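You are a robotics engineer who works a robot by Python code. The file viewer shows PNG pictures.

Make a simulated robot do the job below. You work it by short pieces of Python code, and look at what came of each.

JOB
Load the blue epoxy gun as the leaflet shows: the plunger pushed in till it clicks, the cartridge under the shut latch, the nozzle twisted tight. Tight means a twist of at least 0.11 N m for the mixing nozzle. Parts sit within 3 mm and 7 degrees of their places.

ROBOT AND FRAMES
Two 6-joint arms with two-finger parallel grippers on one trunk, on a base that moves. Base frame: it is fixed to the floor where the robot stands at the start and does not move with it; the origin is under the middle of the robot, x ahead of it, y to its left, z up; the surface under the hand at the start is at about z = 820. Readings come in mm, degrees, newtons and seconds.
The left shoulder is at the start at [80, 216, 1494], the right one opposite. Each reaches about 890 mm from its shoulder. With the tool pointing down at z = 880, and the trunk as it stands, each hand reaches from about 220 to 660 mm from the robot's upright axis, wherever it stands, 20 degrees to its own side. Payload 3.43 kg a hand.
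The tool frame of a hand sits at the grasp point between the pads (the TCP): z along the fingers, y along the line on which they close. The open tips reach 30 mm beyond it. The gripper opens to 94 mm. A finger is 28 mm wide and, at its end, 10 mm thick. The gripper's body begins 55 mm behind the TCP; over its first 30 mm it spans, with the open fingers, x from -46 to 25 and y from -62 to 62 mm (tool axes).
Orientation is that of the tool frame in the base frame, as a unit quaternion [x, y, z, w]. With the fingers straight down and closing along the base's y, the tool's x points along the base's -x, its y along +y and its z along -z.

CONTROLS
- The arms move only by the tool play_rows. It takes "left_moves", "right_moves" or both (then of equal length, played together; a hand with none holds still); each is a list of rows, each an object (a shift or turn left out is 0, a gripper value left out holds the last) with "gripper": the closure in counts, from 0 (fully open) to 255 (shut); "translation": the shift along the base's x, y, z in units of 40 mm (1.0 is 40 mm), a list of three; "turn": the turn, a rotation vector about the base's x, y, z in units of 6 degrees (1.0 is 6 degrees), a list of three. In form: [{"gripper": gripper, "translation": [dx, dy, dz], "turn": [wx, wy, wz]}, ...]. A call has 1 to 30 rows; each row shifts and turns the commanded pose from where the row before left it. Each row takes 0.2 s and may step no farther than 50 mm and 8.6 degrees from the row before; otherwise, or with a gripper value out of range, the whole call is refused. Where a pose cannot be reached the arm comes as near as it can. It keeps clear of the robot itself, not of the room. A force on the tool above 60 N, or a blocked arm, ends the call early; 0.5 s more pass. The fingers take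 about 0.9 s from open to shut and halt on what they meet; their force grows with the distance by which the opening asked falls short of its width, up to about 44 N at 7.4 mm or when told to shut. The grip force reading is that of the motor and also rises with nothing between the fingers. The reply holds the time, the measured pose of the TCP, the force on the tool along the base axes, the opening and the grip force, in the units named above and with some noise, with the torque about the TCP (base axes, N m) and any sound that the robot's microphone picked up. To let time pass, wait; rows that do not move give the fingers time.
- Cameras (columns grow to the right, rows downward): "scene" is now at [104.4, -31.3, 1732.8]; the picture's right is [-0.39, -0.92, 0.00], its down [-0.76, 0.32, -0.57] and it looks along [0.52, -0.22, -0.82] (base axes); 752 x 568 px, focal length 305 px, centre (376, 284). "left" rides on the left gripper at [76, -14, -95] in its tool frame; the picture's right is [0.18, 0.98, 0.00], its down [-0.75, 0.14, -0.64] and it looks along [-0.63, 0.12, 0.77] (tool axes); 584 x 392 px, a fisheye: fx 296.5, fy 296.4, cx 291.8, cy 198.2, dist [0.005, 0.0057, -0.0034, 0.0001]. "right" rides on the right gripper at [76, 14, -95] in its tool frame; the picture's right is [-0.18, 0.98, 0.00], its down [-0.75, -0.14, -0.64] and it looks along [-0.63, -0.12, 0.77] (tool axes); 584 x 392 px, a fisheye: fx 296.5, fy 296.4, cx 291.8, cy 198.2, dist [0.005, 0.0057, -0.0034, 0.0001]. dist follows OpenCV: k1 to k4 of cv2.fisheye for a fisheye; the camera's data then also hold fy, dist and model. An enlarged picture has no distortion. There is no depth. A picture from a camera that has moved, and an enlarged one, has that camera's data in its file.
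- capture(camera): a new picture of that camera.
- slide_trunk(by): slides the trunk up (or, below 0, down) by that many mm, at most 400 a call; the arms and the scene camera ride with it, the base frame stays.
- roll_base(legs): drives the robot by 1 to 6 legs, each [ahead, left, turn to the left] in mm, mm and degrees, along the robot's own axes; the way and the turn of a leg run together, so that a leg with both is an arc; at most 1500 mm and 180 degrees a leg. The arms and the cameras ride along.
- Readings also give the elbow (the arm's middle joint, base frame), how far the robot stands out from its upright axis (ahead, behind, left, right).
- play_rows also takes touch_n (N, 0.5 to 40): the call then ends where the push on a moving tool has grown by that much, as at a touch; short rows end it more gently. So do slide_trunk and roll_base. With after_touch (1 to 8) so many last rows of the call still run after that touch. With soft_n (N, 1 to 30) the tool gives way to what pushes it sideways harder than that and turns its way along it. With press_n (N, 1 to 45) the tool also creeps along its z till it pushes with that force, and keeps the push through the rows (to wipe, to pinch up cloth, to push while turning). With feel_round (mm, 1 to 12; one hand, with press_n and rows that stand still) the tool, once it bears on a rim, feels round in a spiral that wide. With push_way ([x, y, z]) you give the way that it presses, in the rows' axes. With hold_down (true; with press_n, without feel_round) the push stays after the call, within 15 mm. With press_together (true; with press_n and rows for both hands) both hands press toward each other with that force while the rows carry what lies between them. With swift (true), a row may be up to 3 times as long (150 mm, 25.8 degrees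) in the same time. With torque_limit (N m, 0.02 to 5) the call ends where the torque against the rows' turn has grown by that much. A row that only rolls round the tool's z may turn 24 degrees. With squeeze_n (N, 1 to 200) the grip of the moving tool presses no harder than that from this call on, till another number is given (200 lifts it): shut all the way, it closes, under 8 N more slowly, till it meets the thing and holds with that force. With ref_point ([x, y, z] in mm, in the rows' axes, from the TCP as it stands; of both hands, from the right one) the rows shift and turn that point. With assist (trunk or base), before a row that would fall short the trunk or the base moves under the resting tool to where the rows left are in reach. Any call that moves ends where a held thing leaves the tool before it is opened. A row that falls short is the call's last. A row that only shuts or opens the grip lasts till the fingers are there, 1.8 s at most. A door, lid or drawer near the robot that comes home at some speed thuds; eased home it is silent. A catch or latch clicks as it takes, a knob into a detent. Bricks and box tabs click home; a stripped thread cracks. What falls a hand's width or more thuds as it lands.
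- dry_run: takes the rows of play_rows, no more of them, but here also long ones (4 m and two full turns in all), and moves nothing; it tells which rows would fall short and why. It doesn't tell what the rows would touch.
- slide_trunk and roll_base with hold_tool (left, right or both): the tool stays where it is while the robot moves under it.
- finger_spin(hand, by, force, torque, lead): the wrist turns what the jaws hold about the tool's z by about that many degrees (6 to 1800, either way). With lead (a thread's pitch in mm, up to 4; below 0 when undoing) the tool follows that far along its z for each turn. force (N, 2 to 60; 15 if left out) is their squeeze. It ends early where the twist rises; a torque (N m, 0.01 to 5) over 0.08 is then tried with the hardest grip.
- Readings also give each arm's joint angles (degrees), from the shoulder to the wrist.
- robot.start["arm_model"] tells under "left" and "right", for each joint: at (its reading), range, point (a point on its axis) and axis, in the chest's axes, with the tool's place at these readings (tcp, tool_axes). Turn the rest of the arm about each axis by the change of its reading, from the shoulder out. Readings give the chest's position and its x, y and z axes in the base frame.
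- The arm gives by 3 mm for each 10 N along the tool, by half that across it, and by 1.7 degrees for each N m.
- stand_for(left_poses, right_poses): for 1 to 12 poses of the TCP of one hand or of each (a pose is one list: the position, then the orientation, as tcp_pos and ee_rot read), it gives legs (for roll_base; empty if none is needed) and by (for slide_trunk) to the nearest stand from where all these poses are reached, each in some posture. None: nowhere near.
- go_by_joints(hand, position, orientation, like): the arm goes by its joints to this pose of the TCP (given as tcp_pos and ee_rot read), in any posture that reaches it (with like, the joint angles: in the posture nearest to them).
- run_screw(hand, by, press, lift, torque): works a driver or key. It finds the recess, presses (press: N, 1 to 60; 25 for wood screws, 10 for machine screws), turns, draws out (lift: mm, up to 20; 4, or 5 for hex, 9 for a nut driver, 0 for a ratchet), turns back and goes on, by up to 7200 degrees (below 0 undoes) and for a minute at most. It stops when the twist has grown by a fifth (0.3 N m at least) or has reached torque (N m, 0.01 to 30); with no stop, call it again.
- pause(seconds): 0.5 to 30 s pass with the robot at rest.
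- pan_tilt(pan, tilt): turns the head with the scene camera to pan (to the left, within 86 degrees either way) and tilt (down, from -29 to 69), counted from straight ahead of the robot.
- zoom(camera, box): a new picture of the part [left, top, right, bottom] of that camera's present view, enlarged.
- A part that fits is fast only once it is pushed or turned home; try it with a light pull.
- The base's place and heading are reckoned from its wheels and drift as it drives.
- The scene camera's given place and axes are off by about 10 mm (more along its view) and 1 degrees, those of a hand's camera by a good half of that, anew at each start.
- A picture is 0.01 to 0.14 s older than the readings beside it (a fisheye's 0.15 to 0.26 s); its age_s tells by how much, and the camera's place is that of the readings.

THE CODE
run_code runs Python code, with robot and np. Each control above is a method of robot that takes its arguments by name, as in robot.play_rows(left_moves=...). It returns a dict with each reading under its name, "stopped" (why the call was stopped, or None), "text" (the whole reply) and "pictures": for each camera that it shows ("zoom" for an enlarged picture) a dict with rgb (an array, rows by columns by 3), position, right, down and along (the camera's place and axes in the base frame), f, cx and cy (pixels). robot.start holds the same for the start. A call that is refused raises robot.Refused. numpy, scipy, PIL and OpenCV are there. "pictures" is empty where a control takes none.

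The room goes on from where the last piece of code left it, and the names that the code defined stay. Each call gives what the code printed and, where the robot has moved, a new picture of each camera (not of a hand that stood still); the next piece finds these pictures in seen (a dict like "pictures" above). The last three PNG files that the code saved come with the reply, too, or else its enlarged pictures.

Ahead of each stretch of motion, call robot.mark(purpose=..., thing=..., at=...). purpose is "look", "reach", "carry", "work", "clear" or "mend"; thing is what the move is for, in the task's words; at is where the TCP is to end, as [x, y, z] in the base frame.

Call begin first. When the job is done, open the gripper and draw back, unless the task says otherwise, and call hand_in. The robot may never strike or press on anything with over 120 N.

Request:
begin()

```text
The code runs in /workdir/runs/start0.
t: 0.0
left_tcp_pos: [635.7, 44.6, 1154.7]
left_ee_rot: [0.001, 1.0, 0.0, 0.0]
left_ft_force: [-1.4, 0.0, 0.7]
left_wrist_torque: [-0.01, 0.02, 0.03]
left_opening: 94.0
left_grasp_force: 0.1
left_joint angles: [-17.1, 44.0, 0.0, 71.0, 0.0, -115.1, 17.1]
left_elbow: [344.5, 135.3, 1259.5]
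right_tcp_pos: [398.8, -449.5, 1000.4]
right_ee_rot: [0.001, 1.0, -0.001, 0.001]
right_ft_force: [0.0, 0.5, 0.5]
right_wrist_torque: [0.06, 0.0, 0.01]
right_opening: 94.1
right_grasp_force: 0.1
right_joint angles: [36.3, 7.2, 0.0, 101.4, 0.0, -108.5, -36.2]
right_elbow: [149.0, -264.1, 1140.3]
trunk travel left (down, up): [-826.0, 14.0]
robot x, y, heading: [0.1, -0.6, -0.2]
stands out: [686.0, 332.0, 307.0, 512.0]
chest position: [0.3, -0.5, 1494.5]
chest axes: [[1.0, 0.0, -0.0002], [0.0, 1.0, 0.0001], [0.0002, -0.0001, 1.0]]
head pan, tilt: [-22.8, 55.4]
at 0 s; pictures: scene, right, left
```

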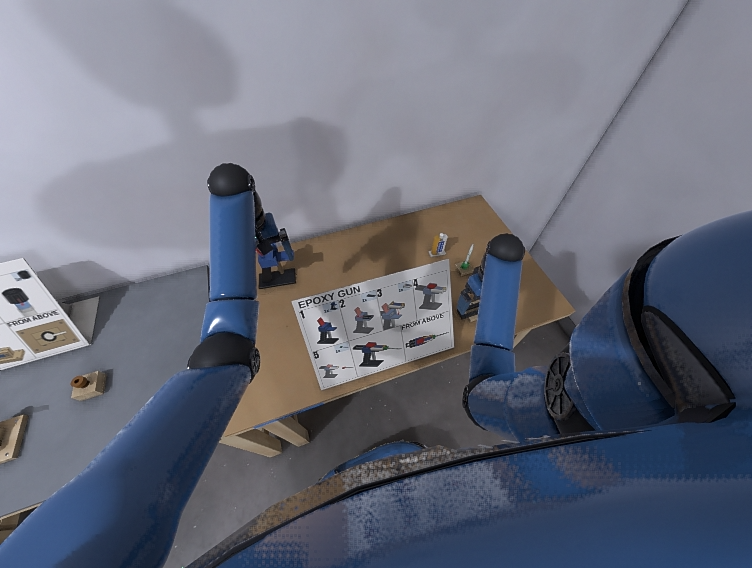

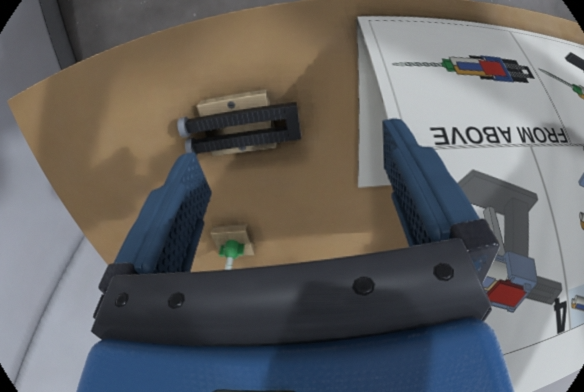

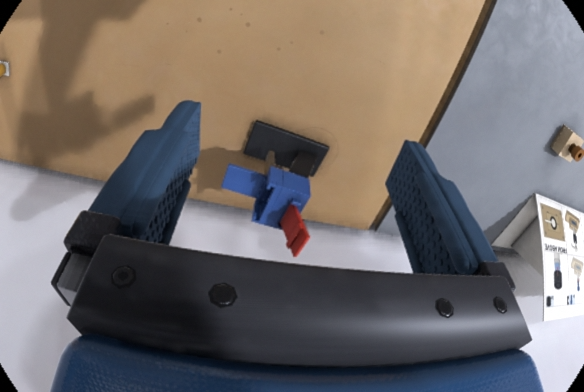

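```python
from PIL import Image
def sv(p,name,scale=1):
    im=Image.fromarray(p['rgb'].astype(np.uint8))
    if scale!=1: im=im.resize((int(im.width*scale),int(im.height*scale)),Image.LANCZOS)
    im.save(name)
def zm(cam,box,name=None):
    r=robot.zoom(camera=cam,box=box)
    p=r['pictures']['zoom']
    if name: sv(p,name)
    return p
a=zm('scene',[285,255,465,395],'a.png')
print({k:v for k,v in a.items() if k!='rgb'},a['rgb'].shape)
b=zm('scene',[290,285,380,355],'b.png')
c=zm('scene',[370,265,460,335],'c.png')
print(robot.start.keys())
print(robot.start['arm_model'])
```

```text
{'position': array([ 104.4,  -31.3, 1732.8]), 'right': array([-0.3882, -0.9216,  0.    ]), 'down': array([-0.7589,  0.3197, -0.5673]), 'along': array([ 0.5228, -0.2202, -0.8235]), 'f': 1238.4, 'cx': 380.1, 'cy': 117.7, 'age_s': 0.053} (568, 752, 3)
dict_keys(['stopped', 'text', 't', 'left_tcp_pos', 'left_ee_rot', 'left_ft_force', 'left_wrist_torque', 'left_opening', 'left_grasp_force', 'left_joint angles', 'left_elbow', 'right_tcp_pos', 'right_ee_rot', 'right_ft_force', 'right_wrist_torque', 'right_opening', 'right_grasp_force', 'right_joint angles', 'right_elbow', 'trunk travel left (down, up)', 'robot x, y, heading', 'stands out', 'chest position', 'chest axes', 'head pan, tilt', 'pictures', 'arm_model'])
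{'left': {'at': [-17.14, 44.04, 0.0, 71.04, -0.04, -115.09, 17.05], 'range': [[-107.0, 107.0], [-66.0, 124.0], [0.0, 0.0], [2.0, 147.0], [-164.0, 164.0], [-115.0, 115.0], [-172.0, 172.0]], 'point': [[79.6, 215.8, 102.1], [79.6, 215.8, 0.2], [151.9, 193.5, -77.9], [345.9, 133.7, -234.6], [448.8, 101.9, -225.0], [635.7, 44.3, -133.4], [635.7, 44.4, -203.4]], 'axis': [[-0.0002, 0.0001, 1.0], [-0.2946, -0.9556, 0.0], [0.0, 0.0, 0.0], [-0.2946, -0.9556, 0.0], [-0.8654, 0.2668, -0.4241], [-0.2944, -0.9557, -0.0006], [-0.0003, -0.0005, 1.0]], 'slides': [False, False, False, False, False, False, False], 'tcp': [635.7, 44.4, -338.4], 'tool_axes': [[-1.0, 0.0012, -0.0003], [0.0012, 1.0, 0.0005], [0.0003, 0.0005, -1.0]]}, 'right': {'at': [36.29, 7.19, 0.0, 101.35, 0.04, -108.49, -36.21], 'range': [[-107.0, 107.0], [-66.0, 124.0], [0.0, 0.0], [2.0, 147.0], [-164.0, 164.0], [-115.0, 115.0], [-172.0, 172.0]], 'point': [[79.6, -215.5, 102.1], [79.6, -215.5, 0.2], [90.6, -223.6, -107.6], [145.9, -264.1, -354.7], [233.0, -328.1, -357.4], [398.0, -449.3, -288.7], [398.1, -449.3, -358.7]], 'axis': [[0.0002, -0.0001, -1.0], [-0.5919, -0.806, -0.0001], [0.0, 0.0, 0.0], [-0.5919, -0.806, -0.0001], [0.7641, -0.5612, 0.3183], [-0.5918, -0.8061, -0.0007], [0.0014, -0.0001, -1.0]], 'slides': [False, False, False, False, False, False, False], 'tcp': [398.3, -449.3, -493.7], 'tool_axes': [[-1.0, 0.0013, -0.0014], [0.0013, 1.0, -0.0001], [0.0014, -0.0001, -1.0]]}}
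at 0 s; pictures: a.png, b.png, c.png
```

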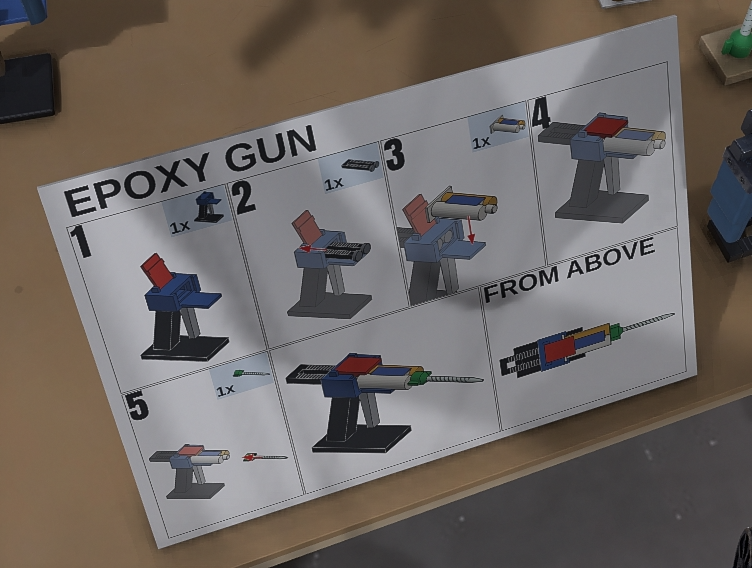

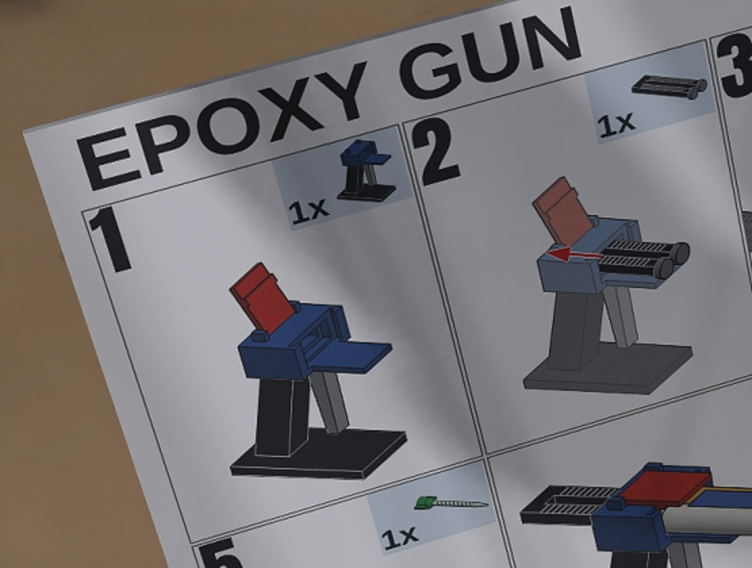

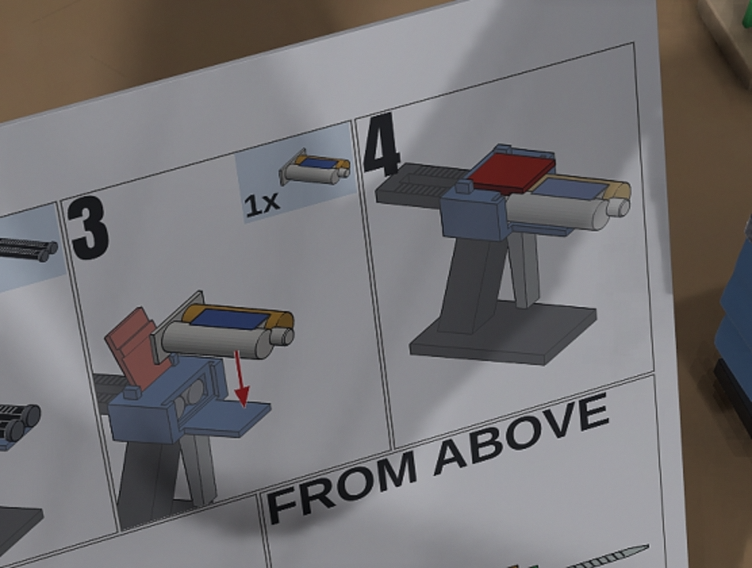

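```python
a=zm('scene',[310,335,400,395],'a.png')
b=zm('scene',[390,305,460,360],'b.png')
c=zm('scene',[415,220,495,290],'c.png')
```

```text
at 0 s; pictures: a.png, b.png, c.png
```

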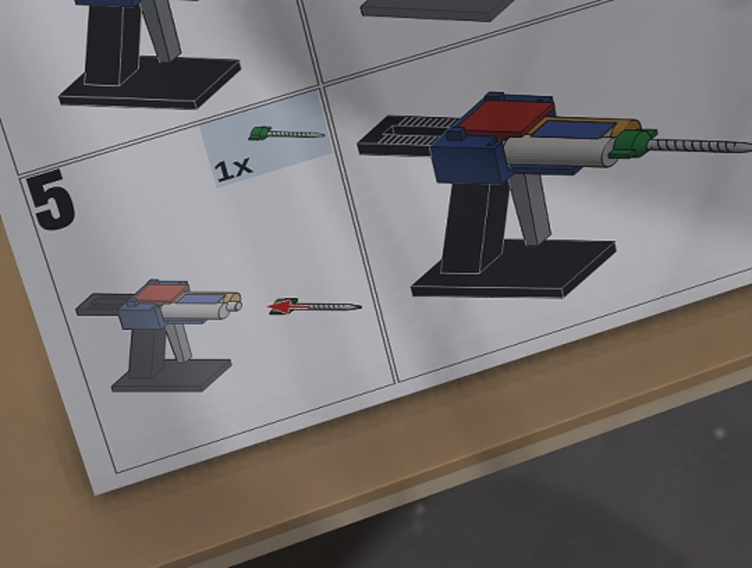

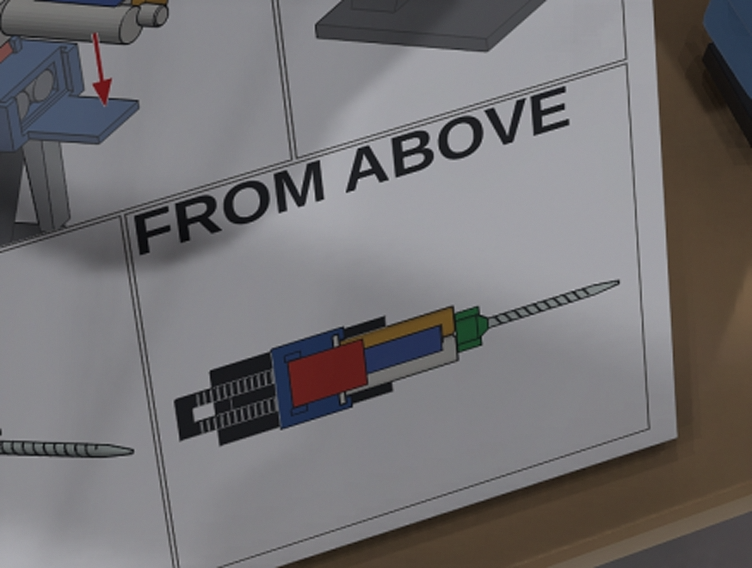

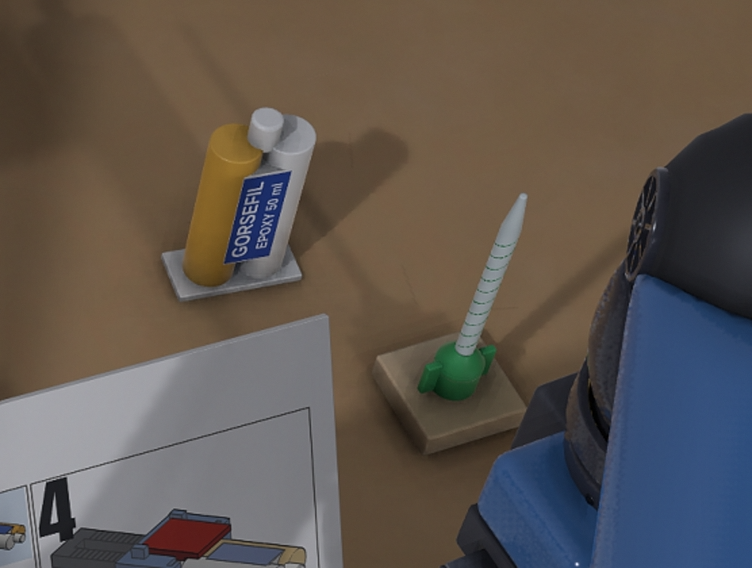

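```python
a=zm('scene',[230,205,330,295],'a.png')
b=zm('left',[200,110,350,270],'b.png')
c=zm('right',[160,70,320,190],'c.png')
```

```text
at 0 s; pictures: a.png, b.png, c.png
```

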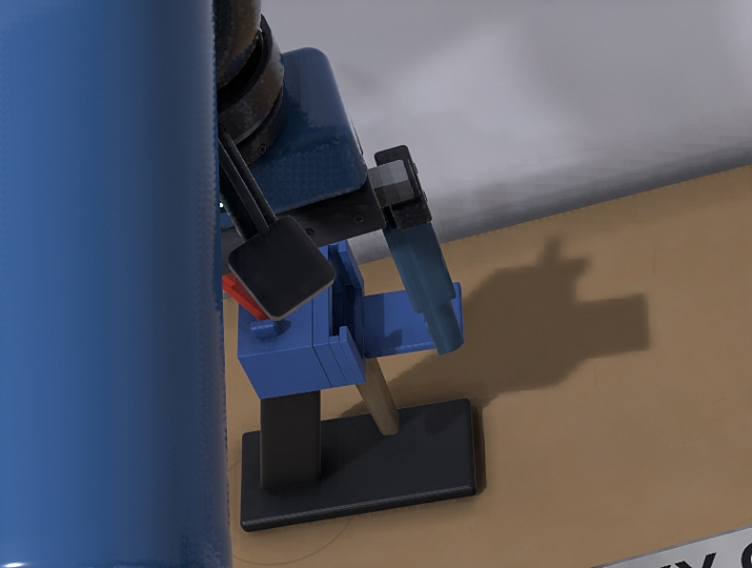

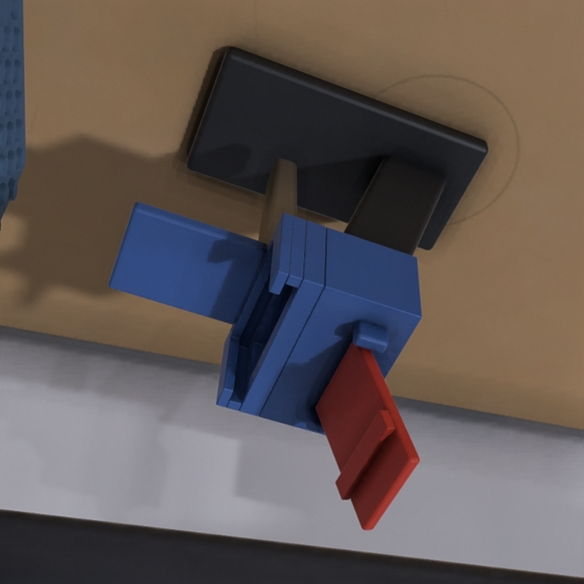

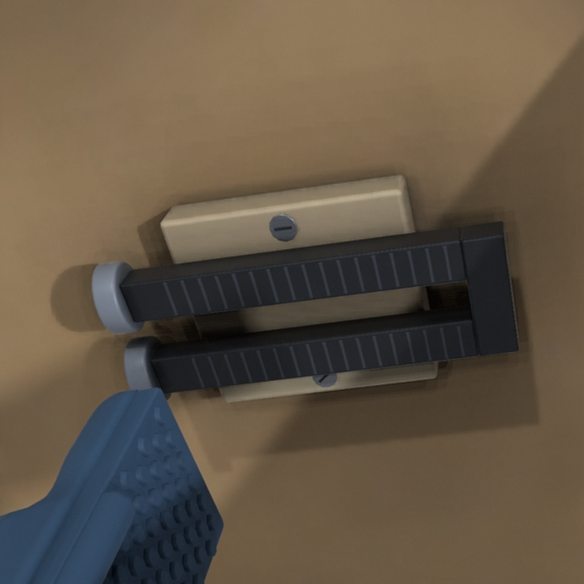

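```python
import cv2, pickle
from scipy.spatial.transform import Rotation as Rot
np.set_printoptions(precision=2,suppress=True,linewidth=160)
def ray(p,u,v):
    x=(u-p['cx'])/p['f']; y=(v-p['cy'])/p.get('fy',p['f'])
    if p.get('dist') is not None and 'fish' in str(p.get('model','')):
        und=cv2.fisheye.undistortPoints(np.array([[[x,y]]],float),np.eye(3),np.array(p['dist'],float))
        x,y=und[0,0]
    d=np.array(p['along'])+x*np.array(p['right'])+y*np.array(p['down'])
    return np.array(p['position'],float),d/np.linalg.norm(d)
def onz(p,u,v,z):
    o,d=ray(p,u,v); return o+d*(z-o[2])/d[2]
def tri(*obs):
    A=np.zeros((3,3));b=np.zeros(3);rs=[]
    for p,u,v in obs:
        o,d=ray(p,u,v);M=np.eye(3)-np.outer(d,d);A+=M;b+=M@o;rs.append((o,M))
    X=np.linalg.solve(A,b)
    return X,[round(float(np.linalg.norm(M@(X-o))),1) for o,M in rs]
def proj(p,X):
    d=np.array(X,float)-p['position']
    x,y,z=d@p['right'],d@p['down'],d@p['along']
    if p.get('dist') is not None and 'fish' in str(p.get('model','')):
        r=np.hypot(x,y);th=np.arctan2(r,z);k=p['dist']
        td=th*(1+k[0]*th**2+k[1]*th**4+k[2]*th**6+k[3]*th**8)
        return np.array([p['cx']+p['f']*td*x/r,p['cy']+p['fy']*td*y/r])
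    return np.array([p['cx']+p['f']*x/z,p['cy']+p.get('fy',p['f'])*y/z])
S_gun,L_gun,R_pl=a,b,c
P0=robot.start['pictures']
for k,p in P0.items(): print(k,{kk:v for kk,v in p.items() if kk!='rgb'})
for p in (a,b,c): print({kk:v for kk,v in p.items() if kk!='rgb'})
# base top corners
print('base near front',tri((S_gun,474,489),(L_gun,229,48)))
print('base near rear',tri((S_gun,243,524),(L_gun,487,146)))
print('base far front',tri((S_gun,469,400),(L_gun,189,165)))
print('body top near rear',tri((S_gun,238,353),(L_gun,421,316)))
print('shelf far front',tri((S_gun,460,283),(L_gun,109,287)))
S_parts=zm('scene',[415,220,495,290])
print('cart flange',[onz(S_parts,*q,823) for q in [(162,253),(179,297),(301,275)]])
print('block',[onz(S_parts,*q,832) for q in [(376,358),(427,437),(527,407)]])
print('plunger',[onz(R_pl,*q,850) for q in [(503,236),(517,351),(100,297),(128,368)]])
print('leaflet',[onz(P0['scene'],*q,820) for q in [(291,300),(320,390),(454,347),(449,258)]])
R0=P0['right']
print('leaflet tr',tri((P0['scene'],449,258),(R0,358,187)))
print('leaflet br',tri((P0['scene'],454,347),(R0,358,16)))
print('table corner',tri((P0['scene'],574,311),(R0,9,100)))
```

```text
scene {'position': array([ 104.4,  -31.3, 1732.8]), 'right': array([-0.39, -0.92,  0.  ]), 'down': array([-0.76,  0.32, -0.57]), 'along': array([ 0.52, -0.22, -0.82]), 'f': 305.2, 'cx': 376.0, 'cy': 284.0, 'age_s': 0.053}
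right {'position': array([ 321. , -435.4, 1094.1]), 'right': array([0.19, 0.98, 0.  ]), 'down': array([ 0.75, -0.14,  0.64]), 'along': array([ 0.63, -0.12, -0.77]), 'f': 296.5, 'cx': 291.8, 'cy': 198.2, 'fy': 296.4, 'dist': array([ 0.01,  0.01, -0.  ,  0.  ]), 'model': 'fisheye', 'age_s': 0.244}
left {'position': array([ 561.5,   29.6, 1250.7]), 'right': array([-0.18,  0.98,  0.  ]), 'down': array([0.75, 0.14, 0.64]), 'along': array([ 0.63,  0.12, -0.77]), 'f': 296.5, 'cx': 291.8, 'cy': 198.2, 'fy': 296.4, 'dist': array([ 0.01,  0.01, -0.  ,  0.  ]), 'model': 'fisheye', 'age_s': 0.186}
{'position': array([ 104.4,  -31.3, 1732.8]), 'right': array([-0.39, -0.92,  0.  ]), 'down': array([-0.76,  0.32, -0.57]), 'along': array([ 0.52, -0.22, -0.82]), 'f': 1926.4, 'cx': 981.9, 'cy': 498.6, 'age_s': 0.053}
{'position': array([ 561.5,   29.6, 1250.7]), 'right': array([-0.18,  0.98,  0.  ]), 'down': array([0.75, 0.14, 0.64]), 'along': array([ 0.63,  0.12, -0.77]), 'f': 1021.2, 'cx': 355.4, 'cy': 323.3, 'age_s': 0.186}
{'position': array([ 321. , -435.4, 1094.1]), 'right': array([0.19, 0.98, 0.  ]), 'down': array([ 0.75, -0.14,  0.64]), 'along': array([ 0.63, -0.12, -0.77]), 'f': 954.1, 'cx': 486.6, 'cy': 541.8, 'age_s': 0.244}
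base near front (array([725.87,   2.37, 915.89]), [13.1, 13.1])
base near rear (array([710.62,  96.82, 973.48]), [2.6, 2.6])
base far front (array([781.61,  -8.84, 912.94]), [15.1, 15.1])
body top near rear (array([ 612.84,   45.49, 1187.73]), [1.4, 1.4])
shelf far front (array([848.  , -30.65, 921.52]), [14.6, 14.6])
cart flange [array([ 745.69, -524.61,  823.  ]), array([ 718.31, -518.94,  823.  ]), array([ 707.67, -579.31,  823.  ])]
block [array([ 644.68, -580.47,  832.  ]), array([ 596.48, -577.95,  832.  ]), array([ 593.4 , -629.04,  832.  ])]
plunger [array([ 419.43, -449.5 ,  850.  ]), array([ 453.45, -451.52,  850.  ]), array([ 415.68, -561.2 ,  850.  ]), array([ 437.78, -563.  ,  850.  ])]
leaflet [array([736.79,  25.65, 820.  ]), array([399.97,  22.31, 820.  ]), array([ 363.44, -409.52,  820.  ]), array([ 686.81, -582.24,  820.  ])]
leaflet tr (array([ 484.33, -430.41, 1005.88]), [72.3, 72.3])
leaflet br (array([ 348.35, -390.42,  866.94]), [1.8, 1.8])
table corner (array([ 319.48, -892.23,  768.94]), [11.4, 11.4])
at 0 s; pictures: 011_zoom.png
```

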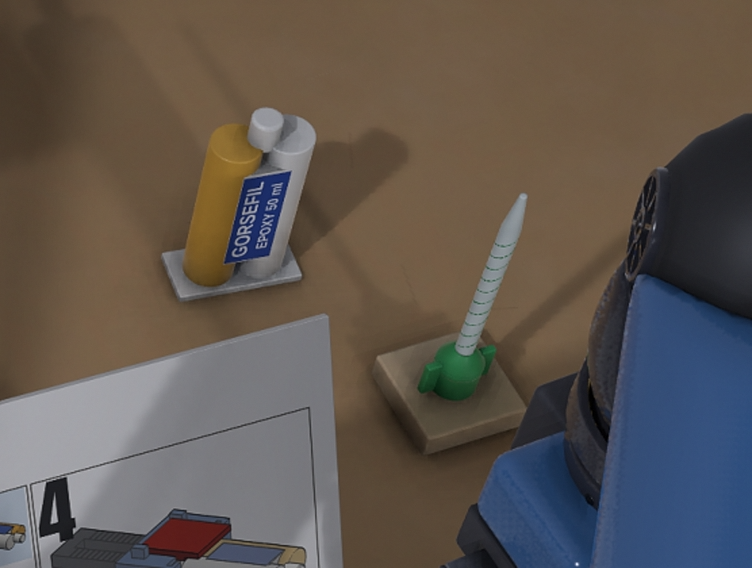

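```python
for z in (820,830):
  print(z,'L base',[onz(L_gun,*q,z) for q in [(229,48),(487,146),(189,165),(431,249)]])
  print(z,'S base',[onz(S_gun,*q,z) for q in [(474,489),(243,524),(469,400),(243,433)]])
for z in (920,940,960):
  print(z,'L top',[onz(L_gun,*q,z) for q in [(421,316),(324,286),(259,415),(109,287),(133,208)]])
print('R leaflet',[onz(R0,*q,820) for q in [(358,16),(358,187),(9,100)]])
a=zm('right',[330,0,584,340],'a.png')
b=zm('right',[190,205,280,285],'b.png')
c=zm('scene',[0,240,140,400],'c.png')
```

```text
820 L base [array([767.8 ,  10.92, 820.  ]), array([795.23, 138.  , 820.  ]), array([831.8 ,  -1.89, 820.  ]), array([859.4 , 125.49, 820.  ])]
820 S base [array([803.93,  -7.73, 820.  ]), array([831.25, 119.75, 820.  ]), array([868.45, -21.18, 820.  ]), array([896.16, 107.64, 820.  ])]
830 L base [array([763.01,  11.35, 830.  ]), array([789.81, 135.49, 830.  ]), array([825.52,  -1.16, 830.  ]), array([852.48, 123.27, 830.  ])]
830 S base [array([796.27,  -7.99, 830.  ]), array([823.28, 118.09, 830.  ]), array([860.08, -21.29, 830.  ]), array([887.48, 106.12, 830.  ])]
920 L top [array([824.7 , 107.03, 920.  ]), array([816.36,  64.37, 920.  ]), array([895.3 ,  47.35, 920.  ]), array([832.86, -22.22, 920.  ]), array([792.16, -14.29, 920.  ])]
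940 L top [array([808.78, 102.35, 940.  ]), array([800.95,  62.27, 940.  ]), array([875.11,  46.28, 940.  ]), array([816.45, -19.09, 940.  ]), array([778.21, -11.64, 940.  ])]
960 L top [array([792.86,  97.66, 960.  ]), array([785.53,  60.17, 960.  ]), array([854.92,  45.2 , 960.  ]), array([800.04, -15.95, 960.  ]), array([764.26,  -8.98, 960.  ])]
R leaflet [array([ 351.93, -381.77,  820.  ]), array([ 544.02, -397.5 ,  820.  ]), array([ 312.86, -809.32,  820.  ])]
at 0 s; pictures: a.png, b.png, c.png
```

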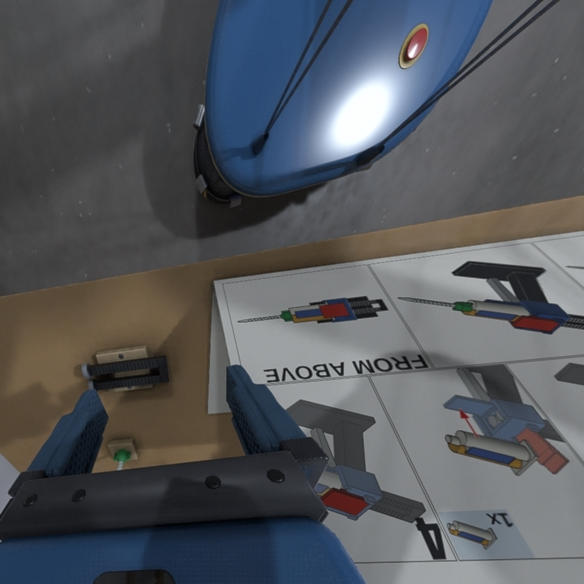

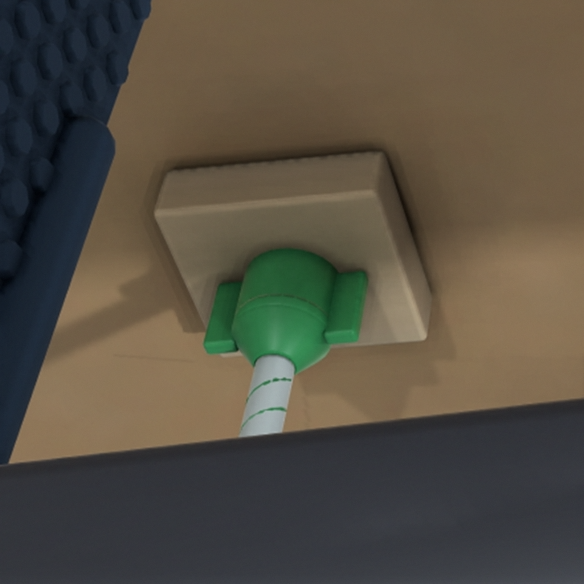

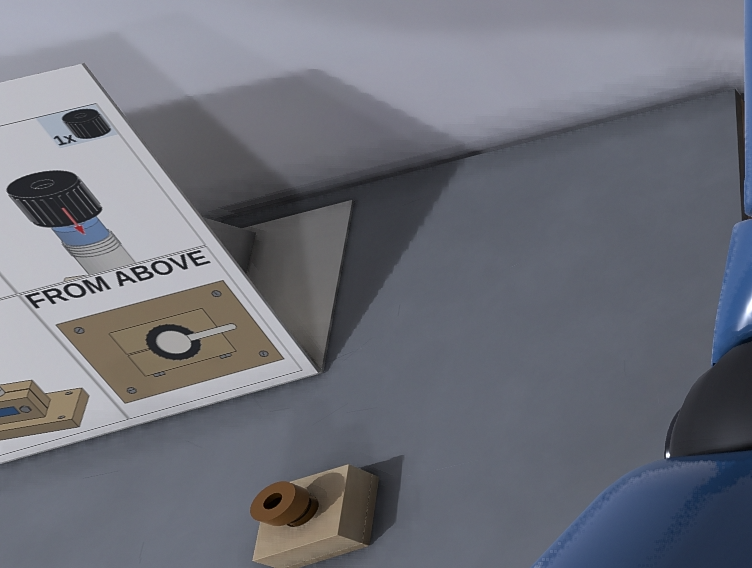

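```python
R_wide=a; R_noz=b
print({kk:v for kk,v in a.items() if kk!='rgb'})
print('table edge',[onz(R_wide,*q,820) for q in [(0,295),(300,246),(583,197)]])
print('leaflet bottom',[onz(R_wide,*q,822) for q in [(213,280),(583,232),(209,412)]])
for z in (150,250,350): print(z,'base',[onz(R_wide,*q,z) for q in [(260,196),(210,165),(370,158),(450,85),(260,145),(414,45)]])
print('nozzle block',[onz(R_noz,*q,832) for q in [(156,211),(377,187),(425,338)]],[onz(R_noz,*q,820) for q in [(166,172),(385,152)]])
def toolR(zaxis,xaxis):
    z=np.array(zaxis,float);z/=np.linalg.norm(z)
    x=np.array(xaxis,float);x=x-z*(x@z);x/=np.linalg.norm(x)
    return Rot.from_matrix(np.c_[x,np.cross(z,x),z])
def pose(p,R): return [float(v) for v in p]+[float(v) for v in R.as_quat()]
dn=toolR([0,0,-1],[-1,0,0]); g=toolR([0,0,-1],[-0.21,-0.98,0])
print(robot.stand_for(right_poses=[pose([795,-20,940],g)]))
print(robot.stand_for(right_poses=[pose([795,-20,940],g),pose([436,-520,850],toolR([0,0,-1],[0,-1,0]))]))
a=zm('left',[0,0,584,200],'a.png')
b=zm('scene',[200,380,480,500],'b.png')
```

```text
{'position': array([ 321. , -435.4, 1094.1]), 'right': array([0.19, 0.98, 0.  ]), 'down': array([ 0.75, -0.14,  0.64]), 'along': array([ 0.63, -0.12, -0.77]), 'f': 196.4, 'cx': 162.7, 'cy': 420.9, 'age_s': 0.244}
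table edge [array([ 319.32, -630.84,  820.  ]), array([ 339.47, -292.87,  820.  ]), array([352.38, -42.18, 820.  ])]
leaflet bottom [array([ 351.56, -383.15,  822.  ]), array([381.16, -17.8 , 822.  ]), array([ 539.94, -394.74,  822.  ])]
150 base [array([ 233.17, -100.71,  150.  ]), array([ 140.69, -255.83,  150.  ]), array([215.95, 209.63, 150.  ]), array([126.05, 357.03, 150.  ]), array([ 131.22, -113.  ,  150.  ]), array([ 49.99, 233.65, 150.  ])]
250 base [array([ 242.47, -136.17,  250.  ]), array([ 159.79, -274.85,  250.  ]), array([227.08, 141.31, 250.  ]), array([146.7 , 273.09, 250.  ]), array([ 151.32, -147.15,  250.  ]), array([ 78.7 , 162.78, 250.  ])]
350 base [array([ 251.78, -171.62,  350.  ]), array([ 178.89, -293.87,  350.  ]), array([238.2 ,  72.99, 350.  ]), array([167.35, 189.16, 350.  ]), array([ 171.42, -181.3 ,  350.  ]), array([107.4 ,  91.92, 350.  ])]
nozzle block [array([ 576.42, -592.38,  832.  ]), array([ 578.19, -543.81,  832.  ]), array([ 628.18, -547.17,  832.  ])] [array([ 576.73, -592.89,  820.  ]), array([ 579.78, -543.95,  820.  ])]
{'stopped': None, 'text': 'legs: [[150.0, 0.0, 0.0], [0.0, 0.0, 30.0]]\nby: -100.0', 'legs': [[150.0, 0.0, 0.0], [0.0, 0.0, 30.0]], 'by': -100.0, 'pictures': {}}
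{'stopped': None, 'text': 'legs: [[150.0, 0.0, 0.0], [0.0, 0.0, 30.0]]\nby: -100.0', 'legs': [[150.0, 0.0, 0.0], [0.0, 0.0, 30.0]], 'by': -100.0, 'pictures': {}}
at 0 s; pictures: scene, a.png, b.png
```

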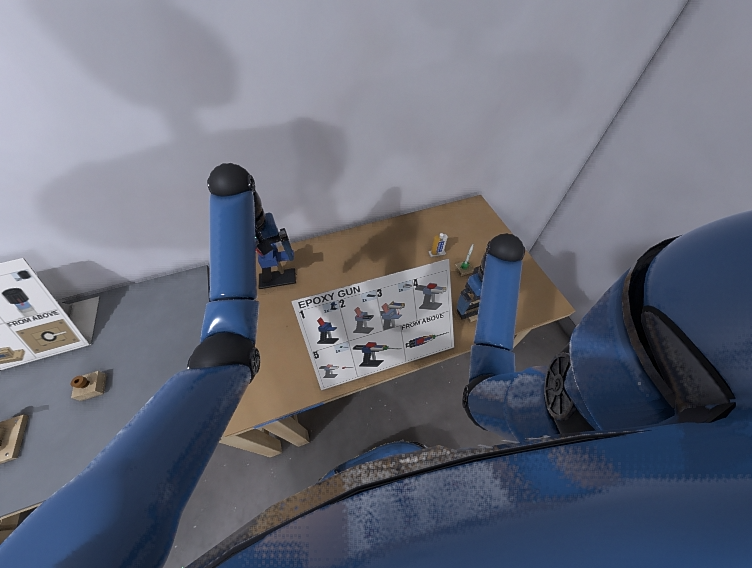

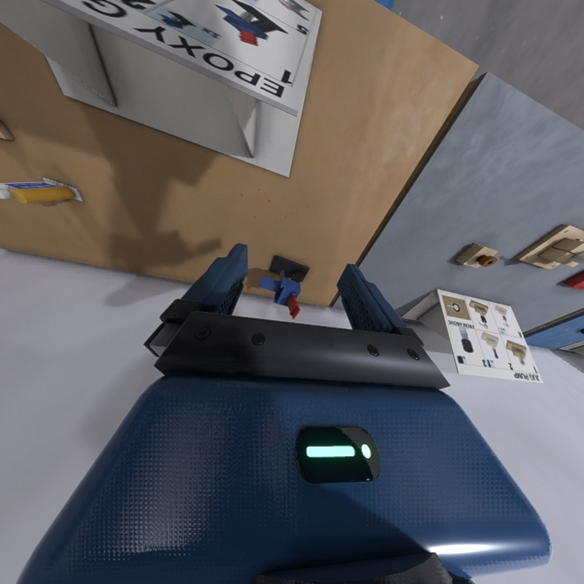

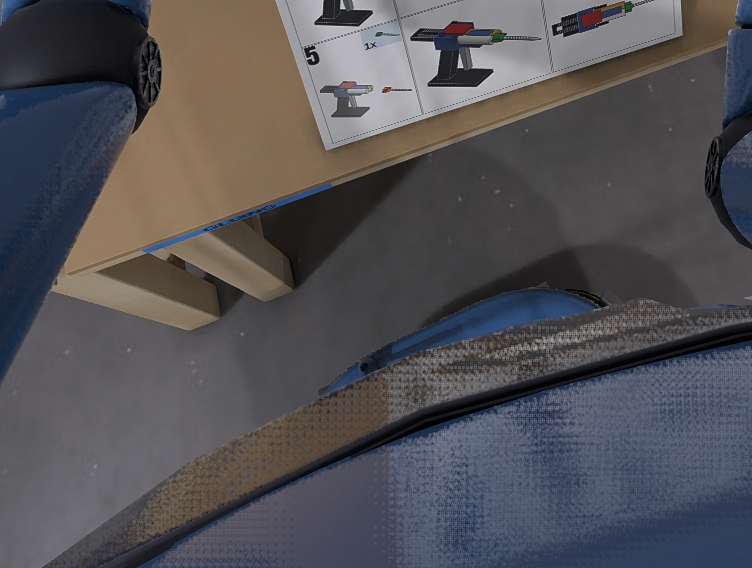

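```python
L_wide=a; S_legs=b
print('easel base',[onz(L_wide,*q,822) for q in [(290,177),(322,10),(64,95)]])
print('table',[onz(L_wide,*q,820) for q in [(478,65),(330,305),(0,250),(200,284)]])
for z in (980,1000,1020,1050): print(z,'top L',onz(L_wide,297,113,z),onz(L_wide,5,3,z),'S',onz(P0['scene'],291,300,z),onz(P0['scene'],449,258,z))
print('S bottom',onz(P0['scene'],320,390,822),onz(P0['scene'],454,347,822))
print('legs',[onz(S_legs,*q,0) for q in [(294,290),(265,301),(220,320),(190,331)]])
print('cart L',[onz(L_wide,*q,823) for q in [(82,200),(78,186),(50,180)]])
for z in (200,300,400):print(z,[onz(S_legs,*q,z) for q in [(367,365),(545,288),(430,322),(590,295)]])
a=zm('left',[0,40,40,100],'a.png')
b=zm('right',[380,0,584,60],'b.png')
```

```text
easel base [array([560.59,  25.72, 822.  ]), array([362.82,  39.58, 822.  ]), array([ 522.63, -406.93,  822.  ])]
table [array([355.9 , 318.88, 820.  ]), array([960.85, 279.1 , 820.  ]), array([ 913.71, -875.55,  820.  ]), array([ 942.06, -266.32,  820.  ])]
980 top L [499.83  25.12 980.  ] [ 487.28 -255.92  980.  ] S [625.95  15.67 980.  ] [ 584.72 -485.67  980.  ]
1000 top L [ 504.38   25.45 1000.  ] [ 492.76 -234.82 1000.  ] S [ 612.09   14.42 1000.  ] [ 571.96 -473.6  1000.  ]
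1020 top L [ 508.94   25.78 1020.  ] [ 498.25 -213.73 1020.  ] S [ 598.23   13.17 1020.  ] [ 559.2  -461.52 1020.  ]
1050 top L [ 515.77   26.28 1050.  ] [ 506.47 -182.09 1050.  ] S [ 577.45   11.3  1050.  ] [ 540.06 -443.42 1050.  ]
S bottom [399.32  22.19 822.  ] [ 362.88 -408.69  822.  ]
legs [array([436.19, 195.73,   0.  ]), array([439.41, 251.01,   0.  ]), array([441.2 , 336.03,   0.  ]), array([445.05, 391.07,  -0.  ])]
cart L [array([ 705.17, -500.96,  823.  ]), array([ 673.33, -487.89,  823.  ]), array([ 672.29, -545.22,  823.  ])]
200 [array([248.57,  91.39, 200.  ]), array([ 237.58, -218.77,  200.  ]), array([265.74, -23.2 , 200.  ]), array([ 199.01, -283.4 ,  200.  ])]
300 [array([239.16,  83.39, 300.  ]), array([ 228.89, -206.54,  300.  ]), array([255.22, -23.73, 300.  ]), array([ 192.84, -266.95,  300.  ])]
400 [array([229.75,  75.38, 400.  ]), array([ 220.21, -194.31,  400.  ]), array([244.69, -24.26, 400.  ]), array([ 186.67, -250.5 ,  400.  ])]
at 0 s; pictures: a.png, b.png
```

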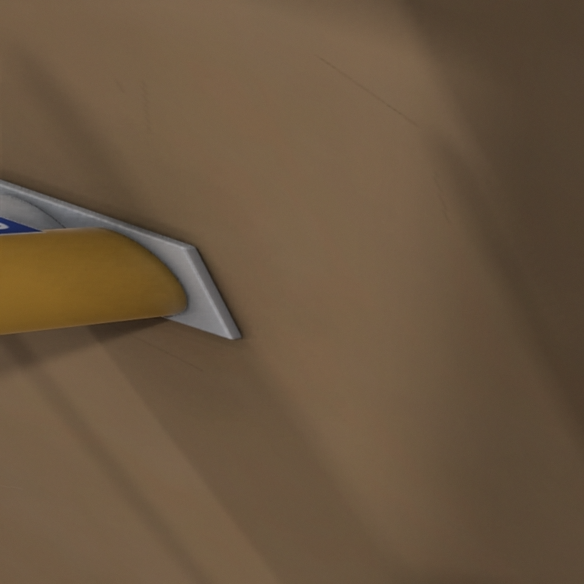

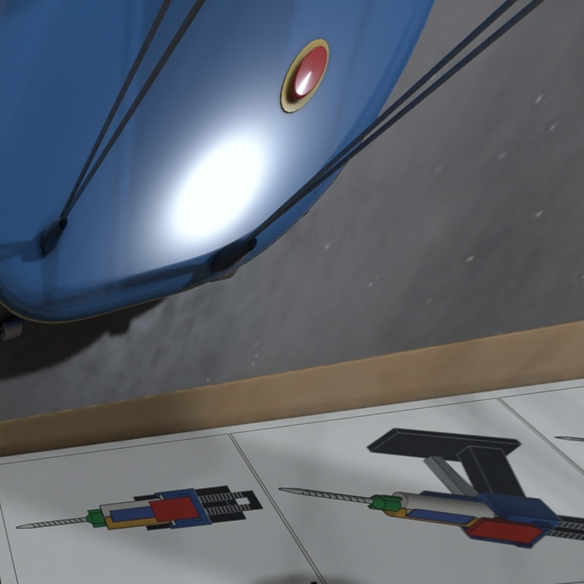

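```python
def height(p,uv,xy):
    o,d=ray(p,*uv); t=((np.array(xy)-o[:2])@d[:2])/(d[:2]@d[:2]); X=o+t*d
    return X
nb=(onz(S_parts,376,358,832)+onz(S_parts,527,407,832))/2
print('nozzle',nb,height(S_parts,(524,196),nb[:2]),height(S_parts,(465,351),nb[:2]))
cb=(onz(S_parts,162,253,823)+onz(S_parts,301,275,823))/2
print('cart',cb,height(S_parts,(267,119),cb[:2]),height(S_parts,(264,139),cb[:2]))
AM=robot.start['arm_model']
def fk(side,q,chest=np.array([0,0,1494.5]),yaw=0):
    m=AM[side];T=np.eye(4);pts=[]
    for i in range(7):
        P=np.array(m['point'][i]);pts.append((T@np.r_[P,1])[:3])
        ax=np.array(m['axis'][i])
        if np.linalg.norm(ax)<.5: continue
        Rm=Rot.from_rotvec(ax/np.linalg.norm(ax)*np.radians(q[i]-m['at'][i])).as_matrix()
        A=np.eye(4);A[:3,:3]=Rm;A[:3,3]=P-Rm@P;T=T@A
    tcp=(T@np.r_[m['tcp'],1])[:3];Rt=T[:3,:3]@np.array(m['tool_axes']).T
    Y=Rot.from_euler('z',yaw,degrees=True).as_matrix()
    return Y@tcp+chest,Y@Rt,np.array(pts)@Y.T+chest
from scipy.optimize import least_squares
def ik(side,p,R,chest,yaw=0,q0=None):
    m=AM[side];idx=[0,1,3,4,5,6]
    lo=np.array([m['range'][i][0] for i in idx]);hi=np.array([m['range'][i][1] for i in idx])
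    Rm=R.as_matrix()
    def full(x):q=np.zeros(7);q[idx]=x;return q
    def res(x):
        t,Rt,_=fk(side,full(x),chest,yaw)
        return np.r_[t-p,200*Rot.from_matrix(Rt@Rm.T).as_rotvec()]
    x0=np.clip(np.array(m['at'] if q0 is None else q0,float)[idx],lo+.1,hi-.1)
    s=least_squares(res,x0,bounds=(lo,hi),max_nfev=60)
    q=full(s.x);return q,np.linalg.norm(s.fun),fk(side,q,chest,yaw)[2]
E1=np.array([525,27,1090.]);E2=np.array([490,-405,1090.])
def segd(a,b,c,d,n=25):
    A=a+np.linspace(0,1,n)[:,None]*(b-a);t=np.clip((A-c)@(d-c)/((d-c)@(d-c)),0,1)
    return np.linalg.norm(A-(c+t[:,None]*(d-c)),axis=1).min()
def clear(pts,tcp):
    segs=[(pts[1],pts[3]),(pts[3],pts[4]),(pts[4],pts[5]),(pts[5],tcp)]
    dm=1e9
    for s in np.linspace(0,1,8):
        c=E1+s*(np.array([363,40,822])-E1);d=E2+s*(np.array([335,-390,822])-E2)
        dm=min(dm,min(segd(a,b,c,d) for a,b in segs))
    return dm
F=np.array([-0.21,-0.98,0]);F/=np.linalg.norm(F);Z=np.array([0,0,1.]);Lf=np.cross(Z,F)
G=np.array([812,45,930.])
tests={'plg':(G+F*80+Z*25,toolR(-Z,F)),'push':(G+Z*25+F*10,toolR(-Z,F)),
 'cart60':(G+F*60,toolR(-Z*.5-F*.866,Z)),'cart45':(G+F*60,toolR(-Z-F,Z)),'noz':(G+F*130,toolR(-F,Z))}
for bx,by,yaw in [(150,0,0),(150,0,30),(200,-80,0),(200,-80,15),(180,-50,15)]:
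  for dz in (0,-80,-160):
    out=[]
    for k,(p,R) in tests.items():
        q,e,pts=ik('right',p,R,np.array([bx,by,1494.5+dz]),yaw,q0=[-10,50,0,40,0,-80,0])
        out.append(f'{k}:e{e:.0f} c{clear(pts,p):.0f}')
    print(bx,by,yaw,dz,out)
```

```text
nozzle [ 619.04 -604.76  832.  ] [ 618.85 -604.92  958.89] [ 618.47 -605.26  855.49]
cart [ 726.68 -551.96  823.  ] [ 726.94 -551.66  922.25] [ 726.37 -552.33  909.64]
150 0 0 0 ['plg:e0 c161', 'push:e23 c177', 'cart60:e16 c98', 'cart45:e2 c123', 'noz:e57 c47']
150 0 0 -80 ['plg:e0 c76', 'push:e0 c143', 'cart60:e0 c11', 'cart45:e0 c17', 'noz:e17 c34']
150 0 0 -160 ['plg:e0 c11', 'push:e0 c57', 'cart60:e0 c21', 'cart45:e0 c9', 'noz:e0 c17']
150 0 30 0 ['plg:e0 c68', 'push:e0 c91', 'cart60:e0 c33', 'cart45:e0 c34', 'noz:e21 c77']
150 0 30 -80 ['plg:e0 c2', 'push:e0 c20', 'cart60:e0 c4', 'cart45:e0 c11', 'noz:e0 c20']
150 0 30 -160 ['plg:e24 c10', 'push:e12 c20', 'cart60:e0 c17', 'cart45:e0 c12', 'noz:e0 c17']
200 -80 0 0 ['plg:e0 c142', 'push:e19 c188', 'cart60:e0 c82', 'cart45:e0 c76', 'noz:e32 c64']
200 -80 0 -80 ['plg:e0 c66', 'push:e0 c135', 'cart60:e0 c12', 'cart45:e0 c0', 'noz:e0 c5']
200 -80 0 -160 ['plg:e0 c7', 'push:e0 c54', 'cart60:e0 c2', 'cart45:e0 c15', 'noz:e0 c20']
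200 -80 15 0 ['plg:e0 c94', 'push:e0 c140', 'cart60:e0 c37', 'cart45:e0 c43', 'noz:e9 c84']
200 -80 15 -80 ['plg:e0 c22', 'push:e0 c63', 'cart60:e0 c7', 'cart45:e0 c17', 'noz:e0 c2']
200 -80 15 -160 ['plg:e11 c14', 'push:e0 c21', 'cart60:e0 c14', 'cart45:e0 c4', 'noz:e0 c5']
180 -50 15 0 ['plg:e0 c94', 'push:e0 c137', 'cart60:e0 c42', 'cart45:e0 c46', 'noz:e19 c75']
180 -50 15 -80 ['plg:e0 c24', 'push:e0 c60', 'cart60:e0 c11', 'cart45:e0 c20', 'noz:e0 c12']
180 -50 15 -160 ['plg:e9 c20', 'push:e0 c12', 'cart60:e0 c19', 'cart45:e0 c6', 'noz:e0 c11']
at 0 s; pictures: none, as the robot has not moved
```

```python
a=zm('right',[400,0,584,392],'a.png')
print({kk:v for kk,v in a.items() if kk!='rgb'})
b=zm('right',[0,0,584,392],'b.png')
print({kk:v for kk,v in b.items() if kk!='rgb'})
c=zm('left',[0,0,584,392],'c.png')
print({kk:v for kk,v in c.items() if kk!='rgb'})
```

```text
{'position': array([ 321. , -435.4, 1094.1]), 'right': array([0.19, 0.98, 0.  ]), 'down': array([ 0.75, -0.14,  0.64]), 'along': array([ 0.63, -0.12, -0.77]), 'f': 136.1, 'cx': 291.8, 'cy': 291.8, 'age_s': 0.244}
{'position': array([ 321. , -435.4, 1094.1]), 'right': array([0.19, 0.98, 0.  ]), 'down': array([ 0.75, -0.14,  0.64]), 'along': array([ 0.63, -0.12, -0.77]), 'f': 136.1, 'cx': 291.8, 'cy': 291.8, 'age_s': 0.244}
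{'position': array([ 561.5,   29.6, 1250.7]), 'right': array([-0.18,  0.98,  0.  ]), 'down': array([0.75, 0.14, 0.64]), 'along': array([ 0.63,  0.12, -0.77]), 'f': 136.1, 'cx': 291.8, 'cy': 291.8, 'age_s': 0.186}
at 0 s; pictures: a.png, b.png, c.png
```

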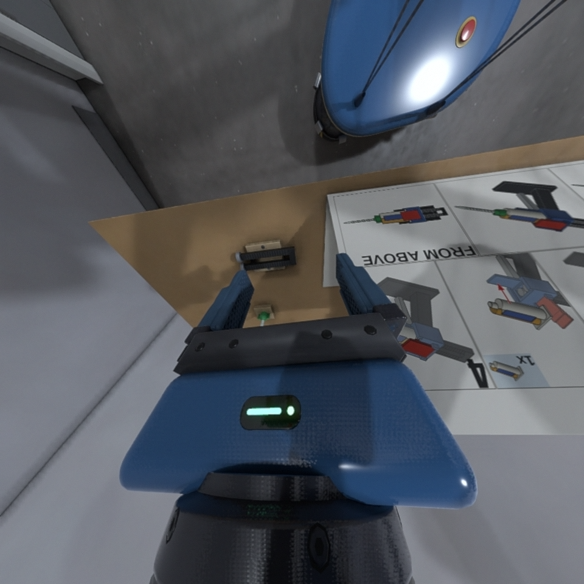

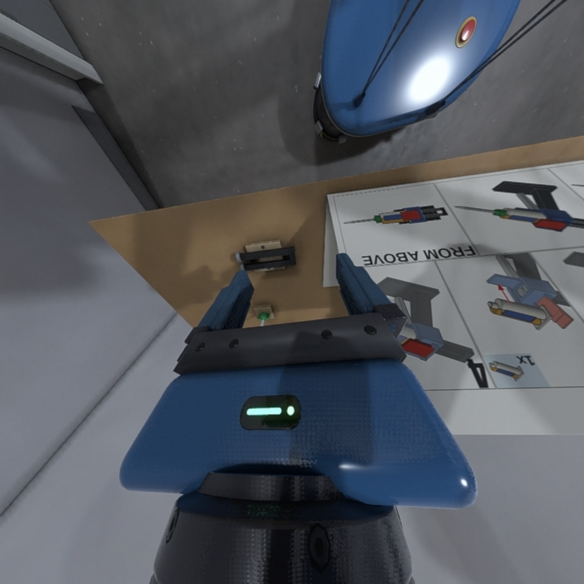

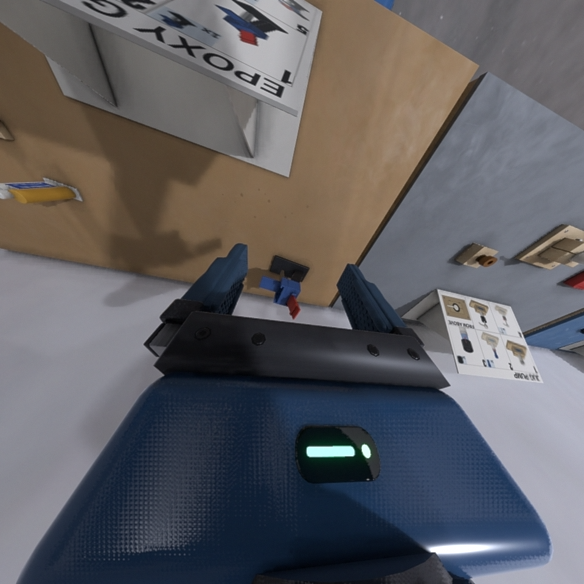

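```python
Rf1=zm('right',[100,130,240,290],'a.png')
Rf2=zm('right',[360,100,500,270],'b.png')
Sf=zm('scene',[450,260,500,330],'c.png')
def handT(r,side): return np.array(r[side+'_tcp_pos']),Rot.from_quat(r[side+'_ee_rot'])
t0,Rr0=handT(robot.start,'right')
print(Rr0.inv().apply(R0['position']-t0),[Rr0.inv().apply(R0[k]) for k in ('right','down','along')])
print(repr(R0['right'].tolist()),R0['dist'].tolist())
```

```text
[ 77.64  13.76 -93.88] [array([-0.18,  0.98, -0.  ]), array([-0.75, -0.14, -0.64]), array([-0.63, -0.12,  0.77])]
[0.1868, 0.9824, 0.0009] [0.005, 0.0057, -0.0034, 0.0001]
at 0 s; pictures: a.png, b.png, c.png
```

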